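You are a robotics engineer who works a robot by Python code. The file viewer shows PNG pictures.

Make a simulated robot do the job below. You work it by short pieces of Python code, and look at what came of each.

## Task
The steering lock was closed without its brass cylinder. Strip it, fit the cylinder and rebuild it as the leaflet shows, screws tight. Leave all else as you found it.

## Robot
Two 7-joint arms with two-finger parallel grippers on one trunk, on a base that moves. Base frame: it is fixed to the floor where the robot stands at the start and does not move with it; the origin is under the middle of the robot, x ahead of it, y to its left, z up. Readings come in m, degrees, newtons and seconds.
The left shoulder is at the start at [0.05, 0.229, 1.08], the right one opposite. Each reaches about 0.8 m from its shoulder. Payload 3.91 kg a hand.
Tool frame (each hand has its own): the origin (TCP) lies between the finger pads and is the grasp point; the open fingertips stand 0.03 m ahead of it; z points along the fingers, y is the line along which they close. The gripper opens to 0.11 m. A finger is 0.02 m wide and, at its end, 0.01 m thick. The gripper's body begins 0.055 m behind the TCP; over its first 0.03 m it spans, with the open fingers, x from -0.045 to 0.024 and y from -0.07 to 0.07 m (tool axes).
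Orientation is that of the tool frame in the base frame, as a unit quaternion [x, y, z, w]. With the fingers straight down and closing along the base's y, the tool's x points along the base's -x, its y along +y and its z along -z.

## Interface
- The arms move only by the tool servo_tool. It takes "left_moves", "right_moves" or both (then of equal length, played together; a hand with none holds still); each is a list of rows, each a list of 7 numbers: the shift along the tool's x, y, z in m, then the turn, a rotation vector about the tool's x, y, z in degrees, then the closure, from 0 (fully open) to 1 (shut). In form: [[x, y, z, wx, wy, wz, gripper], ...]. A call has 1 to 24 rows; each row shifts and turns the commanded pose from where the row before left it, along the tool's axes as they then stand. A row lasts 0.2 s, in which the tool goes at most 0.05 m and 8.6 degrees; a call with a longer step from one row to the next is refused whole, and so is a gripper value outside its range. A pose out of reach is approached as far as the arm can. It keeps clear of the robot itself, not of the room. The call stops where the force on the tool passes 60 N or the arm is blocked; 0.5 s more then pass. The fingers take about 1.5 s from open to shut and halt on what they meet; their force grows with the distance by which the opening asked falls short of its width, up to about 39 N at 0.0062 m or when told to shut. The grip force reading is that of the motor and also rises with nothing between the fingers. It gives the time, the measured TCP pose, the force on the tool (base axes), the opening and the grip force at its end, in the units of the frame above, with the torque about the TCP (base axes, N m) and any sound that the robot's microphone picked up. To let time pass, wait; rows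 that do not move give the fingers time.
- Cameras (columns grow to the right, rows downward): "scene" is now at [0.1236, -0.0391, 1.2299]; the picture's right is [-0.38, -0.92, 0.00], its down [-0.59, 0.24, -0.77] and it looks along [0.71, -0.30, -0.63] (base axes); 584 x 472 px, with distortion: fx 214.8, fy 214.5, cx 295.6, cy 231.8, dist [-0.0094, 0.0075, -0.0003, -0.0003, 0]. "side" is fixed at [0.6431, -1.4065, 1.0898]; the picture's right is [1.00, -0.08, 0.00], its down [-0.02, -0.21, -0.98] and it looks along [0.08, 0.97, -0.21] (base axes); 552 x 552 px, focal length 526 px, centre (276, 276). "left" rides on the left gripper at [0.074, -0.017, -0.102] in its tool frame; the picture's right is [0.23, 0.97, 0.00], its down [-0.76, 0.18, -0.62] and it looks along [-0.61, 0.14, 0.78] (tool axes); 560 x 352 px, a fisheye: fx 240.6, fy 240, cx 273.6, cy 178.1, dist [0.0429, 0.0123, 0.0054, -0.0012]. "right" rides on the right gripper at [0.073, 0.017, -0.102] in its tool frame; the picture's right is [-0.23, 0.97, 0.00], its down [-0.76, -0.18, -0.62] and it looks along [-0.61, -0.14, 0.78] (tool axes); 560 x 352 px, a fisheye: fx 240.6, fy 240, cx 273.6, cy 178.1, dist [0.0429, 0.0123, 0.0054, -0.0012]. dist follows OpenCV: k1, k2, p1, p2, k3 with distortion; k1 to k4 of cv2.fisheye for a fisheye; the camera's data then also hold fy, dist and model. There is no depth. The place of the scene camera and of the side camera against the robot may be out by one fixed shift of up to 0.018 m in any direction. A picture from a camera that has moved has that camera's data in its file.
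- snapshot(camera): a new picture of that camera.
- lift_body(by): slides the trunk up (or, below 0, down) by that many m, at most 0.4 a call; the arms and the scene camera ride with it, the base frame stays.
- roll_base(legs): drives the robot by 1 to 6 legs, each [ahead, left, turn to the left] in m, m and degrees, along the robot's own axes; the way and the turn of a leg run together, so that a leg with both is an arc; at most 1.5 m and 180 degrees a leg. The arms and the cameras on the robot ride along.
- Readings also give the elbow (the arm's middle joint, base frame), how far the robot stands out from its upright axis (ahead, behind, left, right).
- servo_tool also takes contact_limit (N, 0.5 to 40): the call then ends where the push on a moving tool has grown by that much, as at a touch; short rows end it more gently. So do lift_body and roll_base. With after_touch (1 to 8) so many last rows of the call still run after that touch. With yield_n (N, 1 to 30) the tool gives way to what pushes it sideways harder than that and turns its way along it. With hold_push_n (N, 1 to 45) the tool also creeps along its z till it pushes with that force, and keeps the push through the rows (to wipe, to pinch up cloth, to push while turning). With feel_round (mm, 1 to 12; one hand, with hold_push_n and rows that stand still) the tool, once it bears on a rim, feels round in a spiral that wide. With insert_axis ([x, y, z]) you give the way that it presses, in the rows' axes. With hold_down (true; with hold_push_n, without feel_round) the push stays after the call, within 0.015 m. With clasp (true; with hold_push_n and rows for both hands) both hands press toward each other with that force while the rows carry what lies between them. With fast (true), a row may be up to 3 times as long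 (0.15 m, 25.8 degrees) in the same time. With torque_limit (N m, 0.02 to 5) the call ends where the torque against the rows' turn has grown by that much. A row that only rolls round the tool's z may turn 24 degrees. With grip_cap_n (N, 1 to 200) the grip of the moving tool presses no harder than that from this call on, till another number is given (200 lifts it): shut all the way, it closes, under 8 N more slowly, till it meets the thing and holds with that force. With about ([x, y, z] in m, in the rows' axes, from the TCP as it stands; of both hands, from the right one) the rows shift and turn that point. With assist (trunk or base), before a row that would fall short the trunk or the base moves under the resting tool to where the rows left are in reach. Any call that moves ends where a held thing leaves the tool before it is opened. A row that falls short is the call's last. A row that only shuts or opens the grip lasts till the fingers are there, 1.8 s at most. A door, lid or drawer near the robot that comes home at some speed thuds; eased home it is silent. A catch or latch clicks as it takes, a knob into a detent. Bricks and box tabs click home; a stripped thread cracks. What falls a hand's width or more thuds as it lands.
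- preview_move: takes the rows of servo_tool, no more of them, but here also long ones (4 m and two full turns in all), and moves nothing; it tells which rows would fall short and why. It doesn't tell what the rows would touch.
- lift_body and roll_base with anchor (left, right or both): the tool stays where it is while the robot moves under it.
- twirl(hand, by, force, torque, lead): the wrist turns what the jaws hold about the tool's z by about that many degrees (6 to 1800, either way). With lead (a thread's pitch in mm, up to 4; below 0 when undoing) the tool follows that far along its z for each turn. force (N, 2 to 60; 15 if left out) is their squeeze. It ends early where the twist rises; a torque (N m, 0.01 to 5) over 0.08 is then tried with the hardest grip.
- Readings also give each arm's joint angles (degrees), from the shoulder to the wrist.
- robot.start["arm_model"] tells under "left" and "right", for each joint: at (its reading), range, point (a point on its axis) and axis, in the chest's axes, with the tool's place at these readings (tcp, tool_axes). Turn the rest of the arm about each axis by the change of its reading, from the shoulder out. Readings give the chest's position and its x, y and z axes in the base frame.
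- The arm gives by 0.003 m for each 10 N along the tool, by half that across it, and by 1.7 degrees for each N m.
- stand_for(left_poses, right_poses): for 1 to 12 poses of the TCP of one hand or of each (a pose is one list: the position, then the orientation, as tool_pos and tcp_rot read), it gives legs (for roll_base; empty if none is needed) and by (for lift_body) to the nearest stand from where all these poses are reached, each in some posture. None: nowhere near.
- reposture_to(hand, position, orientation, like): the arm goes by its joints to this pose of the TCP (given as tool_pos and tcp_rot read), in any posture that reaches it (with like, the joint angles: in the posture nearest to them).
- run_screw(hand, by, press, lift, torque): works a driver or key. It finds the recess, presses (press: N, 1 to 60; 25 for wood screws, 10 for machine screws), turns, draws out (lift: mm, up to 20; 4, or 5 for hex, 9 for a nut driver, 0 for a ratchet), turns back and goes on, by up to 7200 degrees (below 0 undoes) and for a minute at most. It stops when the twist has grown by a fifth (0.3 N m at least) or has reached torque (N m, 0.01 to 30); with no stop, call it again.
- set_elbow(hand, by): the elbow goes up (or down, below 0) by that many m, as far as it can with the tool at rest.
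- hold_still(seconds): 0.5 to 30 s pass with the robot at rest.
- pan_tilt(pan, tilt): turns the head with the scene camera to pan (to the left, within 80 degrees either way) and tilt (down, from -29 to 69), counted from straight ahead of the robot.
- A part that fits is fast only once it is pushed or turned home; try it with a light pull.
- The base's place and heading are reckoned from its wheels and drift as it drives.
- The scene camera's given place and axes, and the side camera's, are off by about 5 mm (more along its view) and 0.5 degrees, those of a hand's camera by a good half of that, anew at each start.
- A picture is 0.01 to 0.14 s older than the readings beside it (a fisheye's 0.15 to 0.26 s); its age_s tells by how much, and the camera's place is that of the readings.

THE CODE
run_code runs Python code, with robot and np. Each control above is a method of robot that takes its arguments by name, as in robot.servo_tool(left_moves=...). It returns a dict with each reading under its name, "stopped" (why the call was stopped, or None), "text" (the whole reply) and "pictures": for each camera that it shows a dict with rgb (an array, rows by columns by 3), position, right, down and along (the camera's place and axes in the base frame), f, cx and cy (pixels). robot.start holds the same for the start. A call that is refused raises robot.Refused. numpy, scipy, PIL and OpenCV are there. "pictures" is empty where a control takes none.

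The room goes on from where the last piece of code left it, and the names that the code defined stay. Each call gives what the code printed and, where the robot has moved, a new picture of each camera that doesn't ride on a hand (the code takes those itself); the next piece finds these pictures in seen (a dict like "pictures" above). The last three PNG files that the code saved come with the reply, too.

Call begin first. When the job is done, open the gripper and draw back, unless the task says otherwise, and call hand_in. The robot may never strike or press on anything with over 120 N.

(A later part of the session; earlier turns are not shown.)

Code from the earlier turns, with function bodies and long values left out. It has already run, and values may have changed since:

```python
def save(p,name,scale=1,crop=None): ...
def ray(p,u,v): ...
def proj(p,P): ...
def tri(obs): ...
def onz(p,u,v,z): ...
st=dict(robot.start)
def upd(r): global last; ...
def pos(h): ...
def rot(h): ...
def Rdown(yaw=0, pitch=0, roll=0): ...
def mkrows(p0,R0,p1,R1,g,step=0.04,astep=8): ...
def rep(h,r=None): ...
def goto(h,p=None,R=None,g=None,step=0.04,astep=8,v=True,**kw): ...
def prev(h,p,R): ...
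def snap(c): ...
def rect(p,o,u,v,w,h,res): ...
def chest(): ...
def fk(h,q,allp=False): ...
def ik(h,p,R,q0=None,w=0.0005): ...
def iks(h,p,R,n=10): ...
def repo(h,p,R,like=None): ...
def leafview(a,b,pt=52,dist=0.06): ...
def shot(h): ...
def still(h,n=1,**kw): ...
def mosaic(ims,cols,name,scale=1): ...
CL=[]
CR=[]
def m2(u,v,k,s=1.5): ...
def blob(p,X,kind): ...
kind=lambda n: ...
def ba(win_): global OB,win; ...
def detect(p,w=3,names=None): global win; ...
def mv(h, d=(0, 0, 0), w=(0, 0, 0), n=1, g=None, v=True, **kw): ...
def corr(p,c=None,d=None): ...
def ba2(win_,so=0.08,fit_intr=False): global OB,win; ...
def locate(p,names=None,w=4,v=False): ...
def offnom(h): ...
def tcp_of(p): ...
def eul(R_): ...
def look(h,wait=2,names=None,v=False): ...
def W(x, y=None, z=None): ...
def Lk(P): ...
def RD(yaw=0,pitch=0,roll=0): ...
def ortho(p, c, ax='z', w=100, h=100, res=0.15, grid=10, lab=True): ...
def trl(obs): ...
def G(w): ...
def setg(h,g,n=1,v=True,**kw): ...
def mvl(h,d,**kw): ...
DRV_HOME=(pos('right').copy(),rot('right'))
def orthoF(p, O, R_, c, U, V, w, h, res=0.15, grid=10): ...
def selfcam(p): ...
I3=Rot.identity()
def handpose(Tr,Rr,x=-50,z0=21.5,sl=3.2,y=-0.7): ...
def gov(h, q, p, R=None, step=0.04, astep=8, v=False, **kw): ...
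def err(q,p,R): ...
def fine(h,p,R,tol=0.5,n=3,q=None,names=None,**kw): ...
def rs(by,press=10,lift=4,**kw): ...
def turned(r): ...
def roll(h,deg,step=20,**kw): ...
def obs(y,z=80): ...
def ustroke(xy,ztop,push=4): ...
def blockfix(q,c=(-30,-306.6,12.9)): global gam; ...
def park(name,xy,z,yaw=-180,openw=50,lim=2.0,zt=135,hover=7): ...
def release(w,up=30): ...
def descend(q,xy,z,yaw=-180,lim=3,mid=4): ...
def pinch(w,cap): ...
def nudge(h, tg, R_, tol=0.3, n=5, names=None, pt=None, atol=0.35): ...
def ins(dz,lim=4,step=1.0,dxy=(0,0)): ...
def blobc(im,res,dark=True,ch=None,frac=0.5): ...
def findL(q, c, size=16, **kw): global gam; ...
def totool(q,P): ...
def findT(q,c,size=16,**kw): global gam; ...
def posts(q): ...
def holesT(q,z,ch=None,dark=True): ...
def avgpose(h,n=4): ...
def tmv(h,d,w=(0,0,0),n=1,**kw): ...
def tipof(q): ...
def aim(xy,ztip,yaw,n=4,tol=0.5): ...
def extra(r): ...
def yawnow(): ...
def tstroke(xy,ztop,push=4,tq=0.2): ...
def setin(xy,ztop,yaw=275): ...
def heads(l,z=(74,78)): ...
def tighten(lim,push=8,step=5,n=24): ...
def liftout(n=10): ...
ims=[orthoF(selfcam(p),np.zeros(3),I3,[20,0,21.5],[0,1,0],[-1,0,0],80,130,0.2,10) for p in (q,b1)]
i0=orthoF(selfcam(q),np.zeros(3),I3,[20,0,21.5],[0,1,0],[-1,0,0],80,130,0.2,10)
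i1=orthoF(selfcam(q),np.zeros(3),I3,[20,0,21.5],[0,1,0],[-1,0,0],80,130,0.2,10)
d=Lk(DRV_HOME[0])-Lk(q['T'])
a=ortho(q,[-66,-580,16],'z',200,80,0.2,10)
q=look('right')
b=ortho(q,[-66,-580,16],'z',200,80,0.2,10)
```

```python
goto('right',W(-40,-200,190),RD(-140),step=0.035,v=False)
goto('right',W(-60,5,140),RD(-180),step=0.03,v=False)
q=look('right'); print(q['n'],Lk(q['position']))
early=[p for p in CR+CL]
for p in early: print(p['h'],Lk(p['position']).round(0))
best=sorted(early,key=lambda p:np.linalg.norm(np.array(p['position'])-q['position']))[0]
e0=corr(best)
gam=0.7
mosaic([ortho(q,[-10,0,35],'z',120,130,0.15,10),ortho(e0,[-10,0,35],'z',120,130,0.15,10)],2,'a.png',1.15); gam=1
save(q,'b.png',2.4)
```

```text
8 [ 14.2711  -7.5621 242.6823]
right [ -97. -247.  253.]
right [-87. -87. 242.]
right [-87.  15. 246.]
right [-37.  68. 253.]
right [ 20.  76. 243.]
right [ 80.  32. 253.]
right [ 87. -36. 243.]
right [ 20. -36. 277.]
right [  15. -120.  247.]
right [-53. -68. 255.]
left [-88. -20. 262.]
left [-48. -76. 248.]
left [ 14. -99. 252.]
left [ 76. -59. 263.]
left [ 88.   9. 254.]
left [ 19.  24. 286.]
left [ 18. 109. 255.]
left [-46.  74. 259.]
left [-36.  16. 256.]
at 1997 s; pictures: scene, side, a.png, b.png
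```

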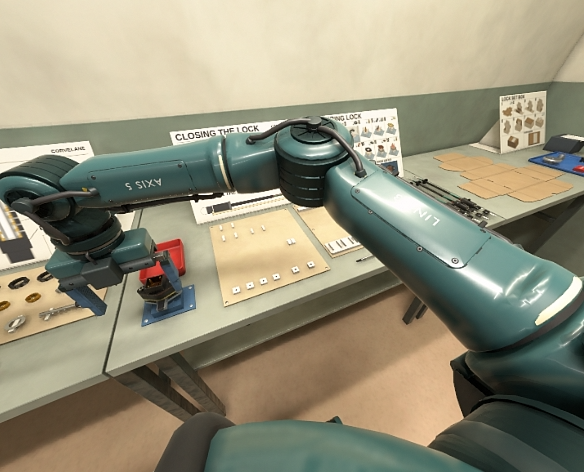

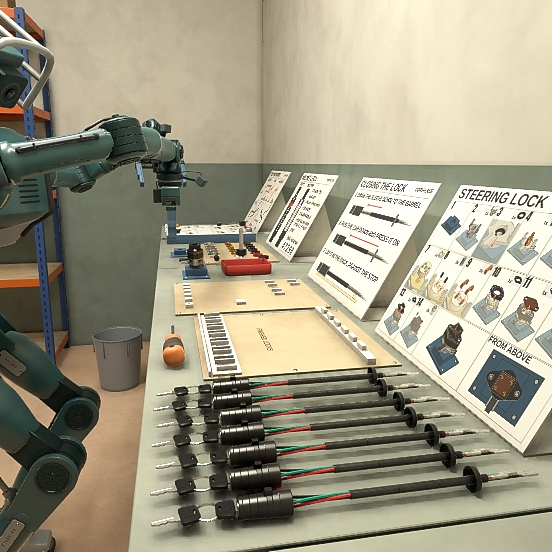

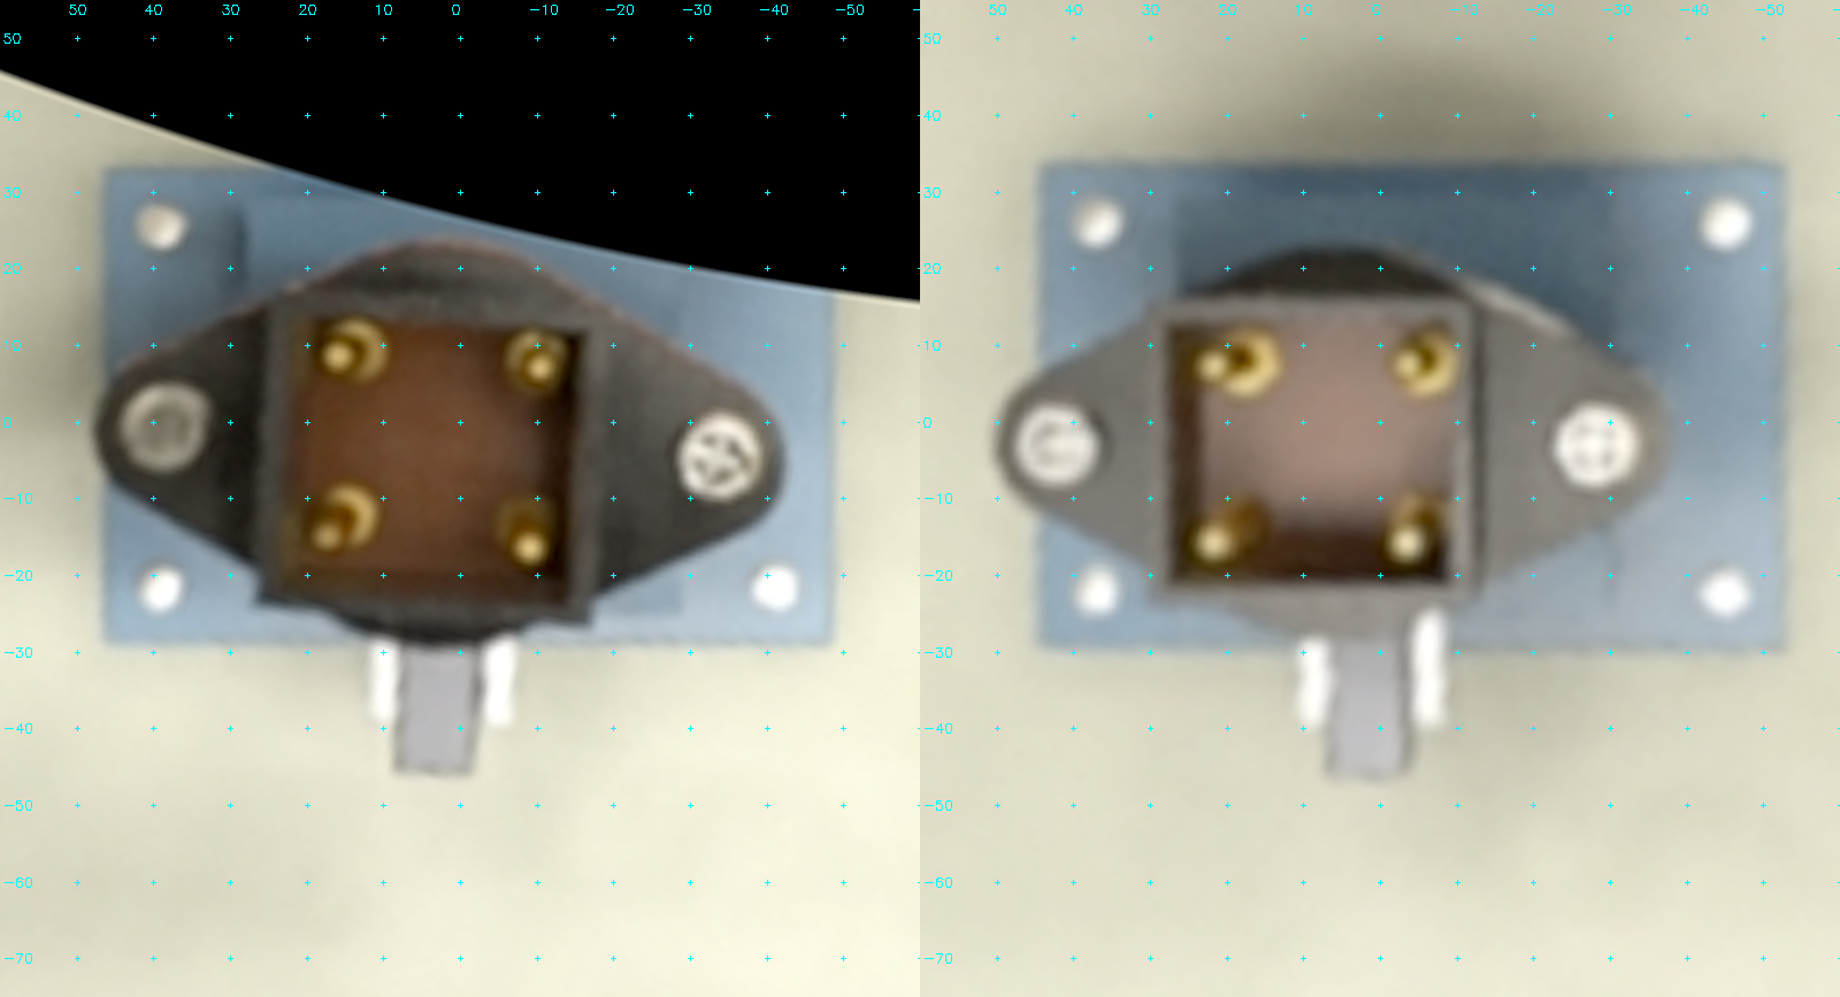

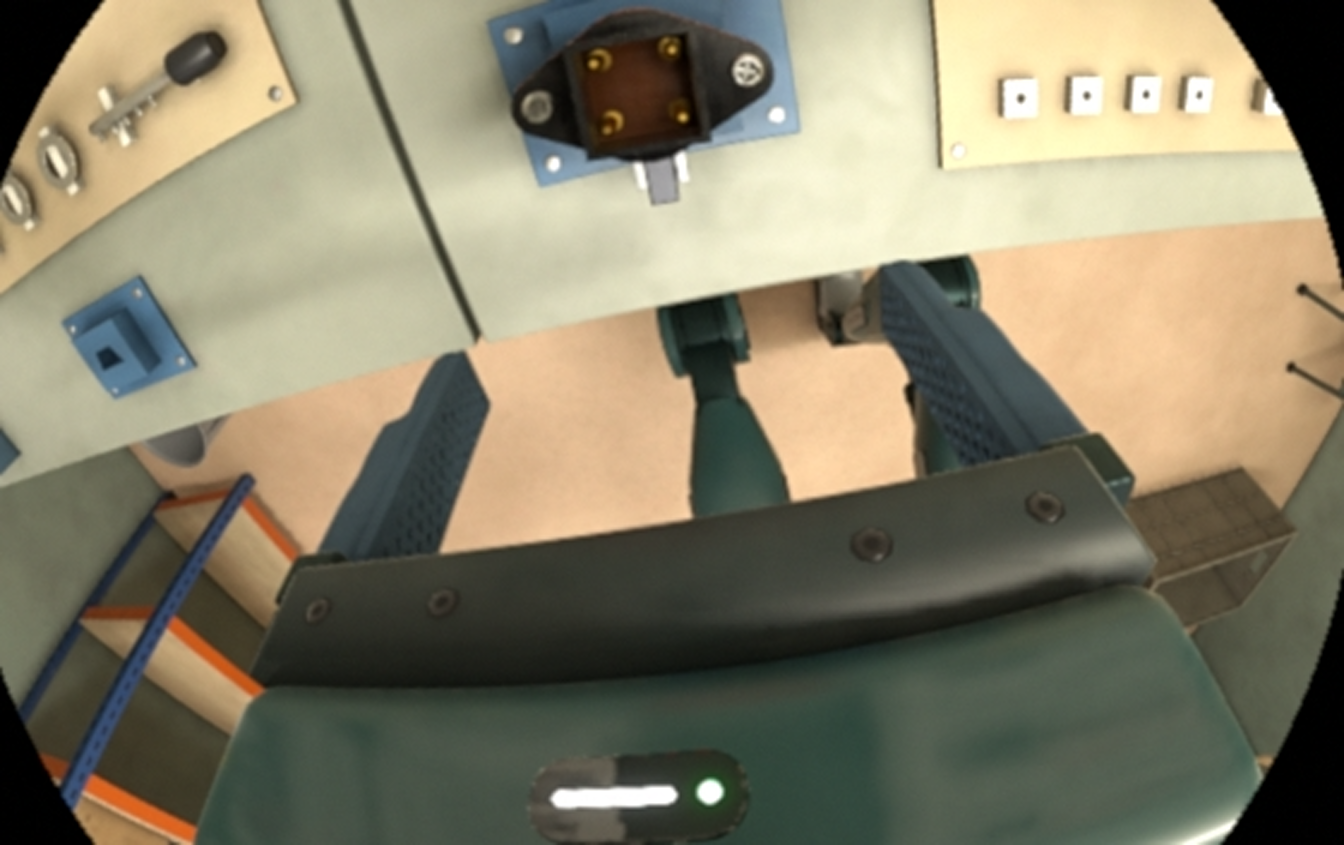

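```python
setg('right',G(48),2,v=False)
goto('right',W(0,-0.2,125),RD(-180),step=0.015,v=False)
q=nudge('right',[0,-0.15,121],RD(-180),tol=0.4,n=3)
r=mvl('right',[0,0,-14],n=7,contact_limit=2.5,v=False); assert not r['stopped']
setg('right',G(39),1,v=False); setg('right',1.0,3,grip_cap_n=6,v=False); q=look('right',4)
print(Lk(q['T']).round(2),eul(q['R']).round(2),st['right_opening'],st['right_gripper_force'],st['right_mean force'],st['right_moment'])
setg('right',G(38),2,v=False); setg('right',G(48),2,v=False)
r=mvl('right',[0,0,32],n=8,contact_limit=3,v=False)
setg('right',0.0,2,grip_cap_n=200,v=False)
goto('right',W(-50,10,140),RD(-180),step=0.02,v=False)
q=look('right')
gam=0.7; save(ortho(q,[-8,0,74],'z',100,80,0.1,5),'a.png',1.3); gam=1
```

```text
nudge err [ 0.09 -0.38  0.62] [-0.25 -0.17 -0.09] it 2 n 8
[ -0.05  -0.44 107.23] [   0.3     0.16 -174.08] 0.033 7.3 [-0.09, 0.01, 0.82] [-0.05, 0.0, 0.04]
at 2016 s; pictures: scene, side, a.png
```

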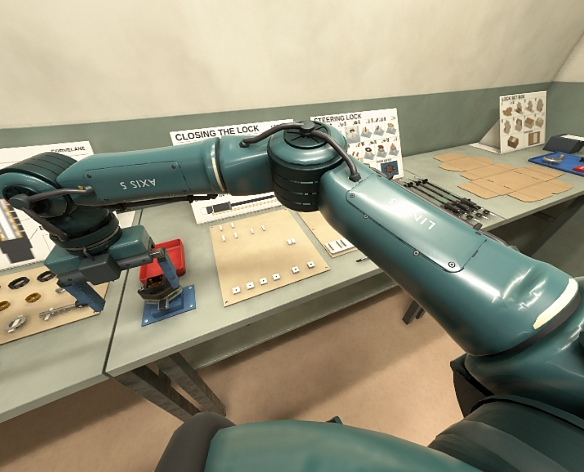

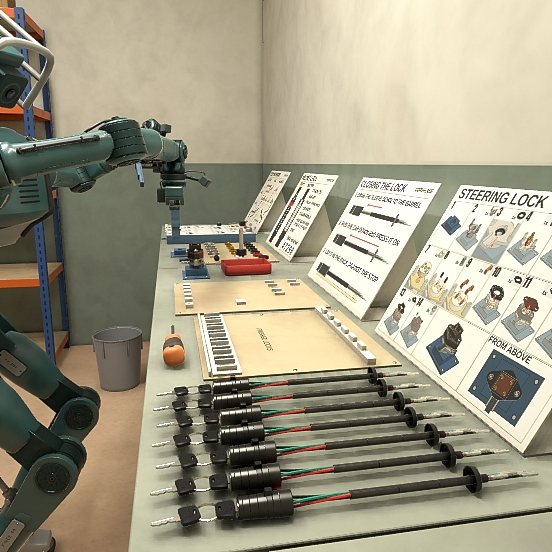

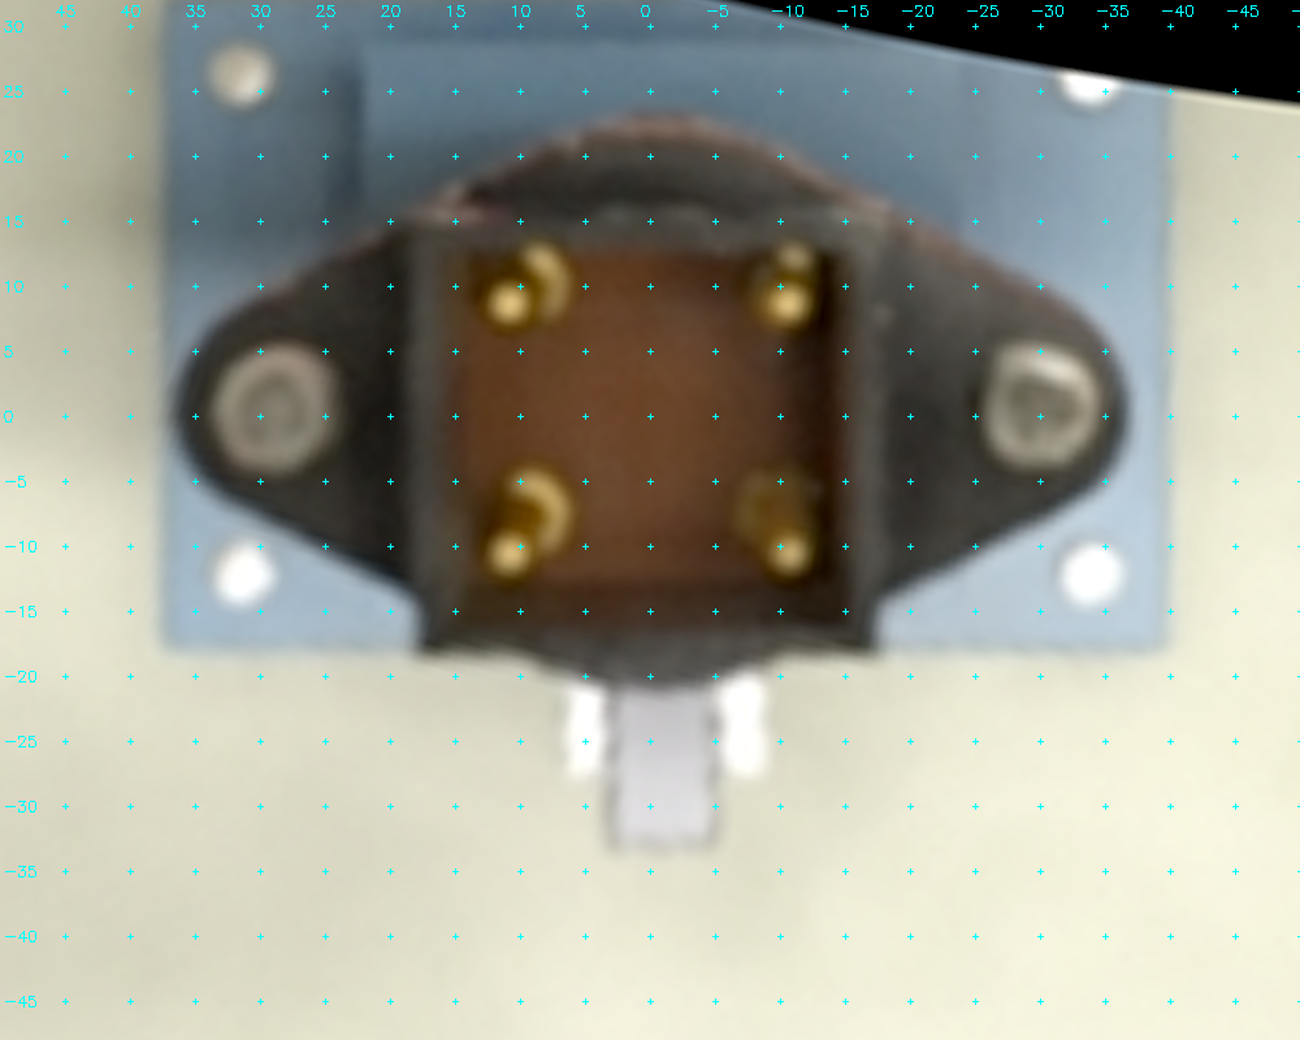

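```python
goto('right',W(-70,-40,220),RD(-170),step=0.025,v=False)
goto('right',W(-150,-330,260),RD(-110),step=0.03)
goto('left',W(-150,200,270),RD(100,-30),step=0.025,astep=6)
upd(robot.hold_still(seconds=2))
s=snap('side'); s0=robot.start['pictures']['side']
mosaic([s0['rgb'][200:552,110:552],s['rgb'][200:552,110:552]],2,'a.png',2.1)
print(st['left_opening'],st['right_opening'])
```

```text
right p [ 0.431  -0.3296  1.0583] e [   0.2    0.3 -103.8] F [0.5, 0.3, 0.1] M [0.01, -0.02, 0.01] op 0.1099 gf 0.0 stop None 
left p [0.3731 0.1968 1.0702] e [ -0.6  30.1 105.8] F [-0.1, 0.2, 0.9] M [0.0, -0.02, -0.01] op 0.1098 gf 0.0 stop None 
0.1098 0.1099
at 2023 s; pictures: scene, side, a.png
```

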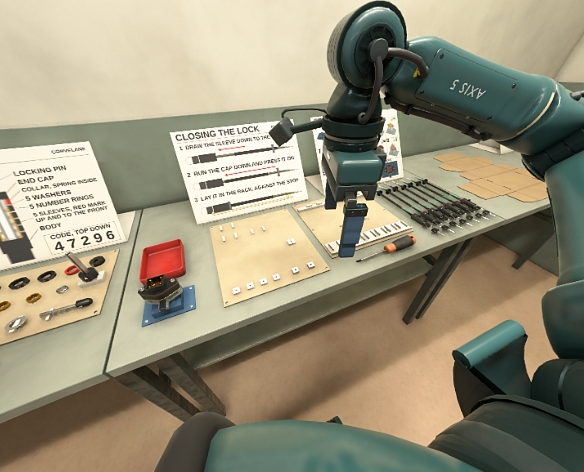

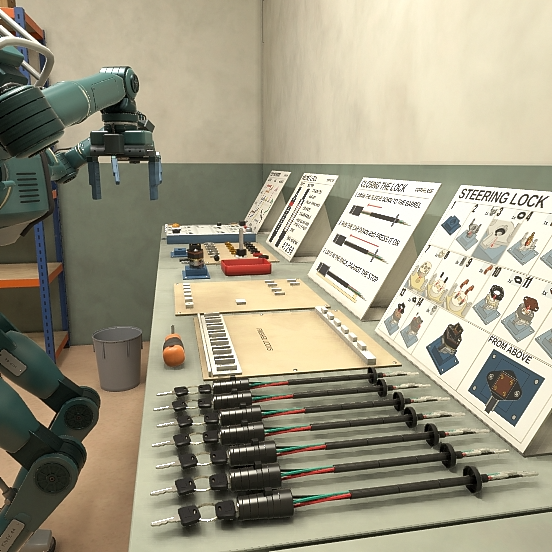

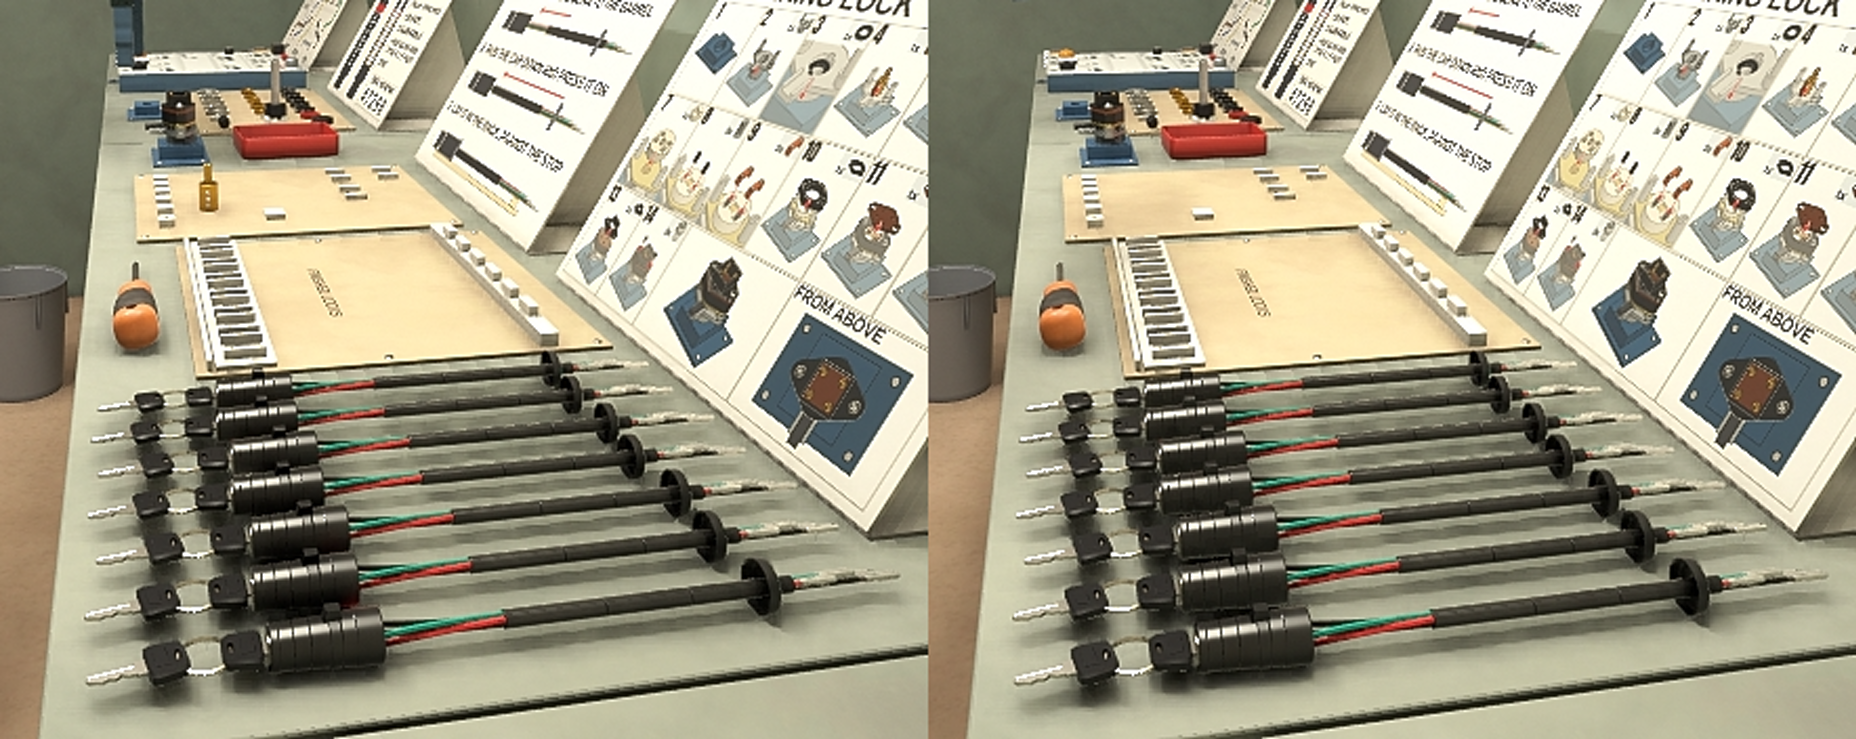

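Request:
hand_in()

```text
Handed in.
```

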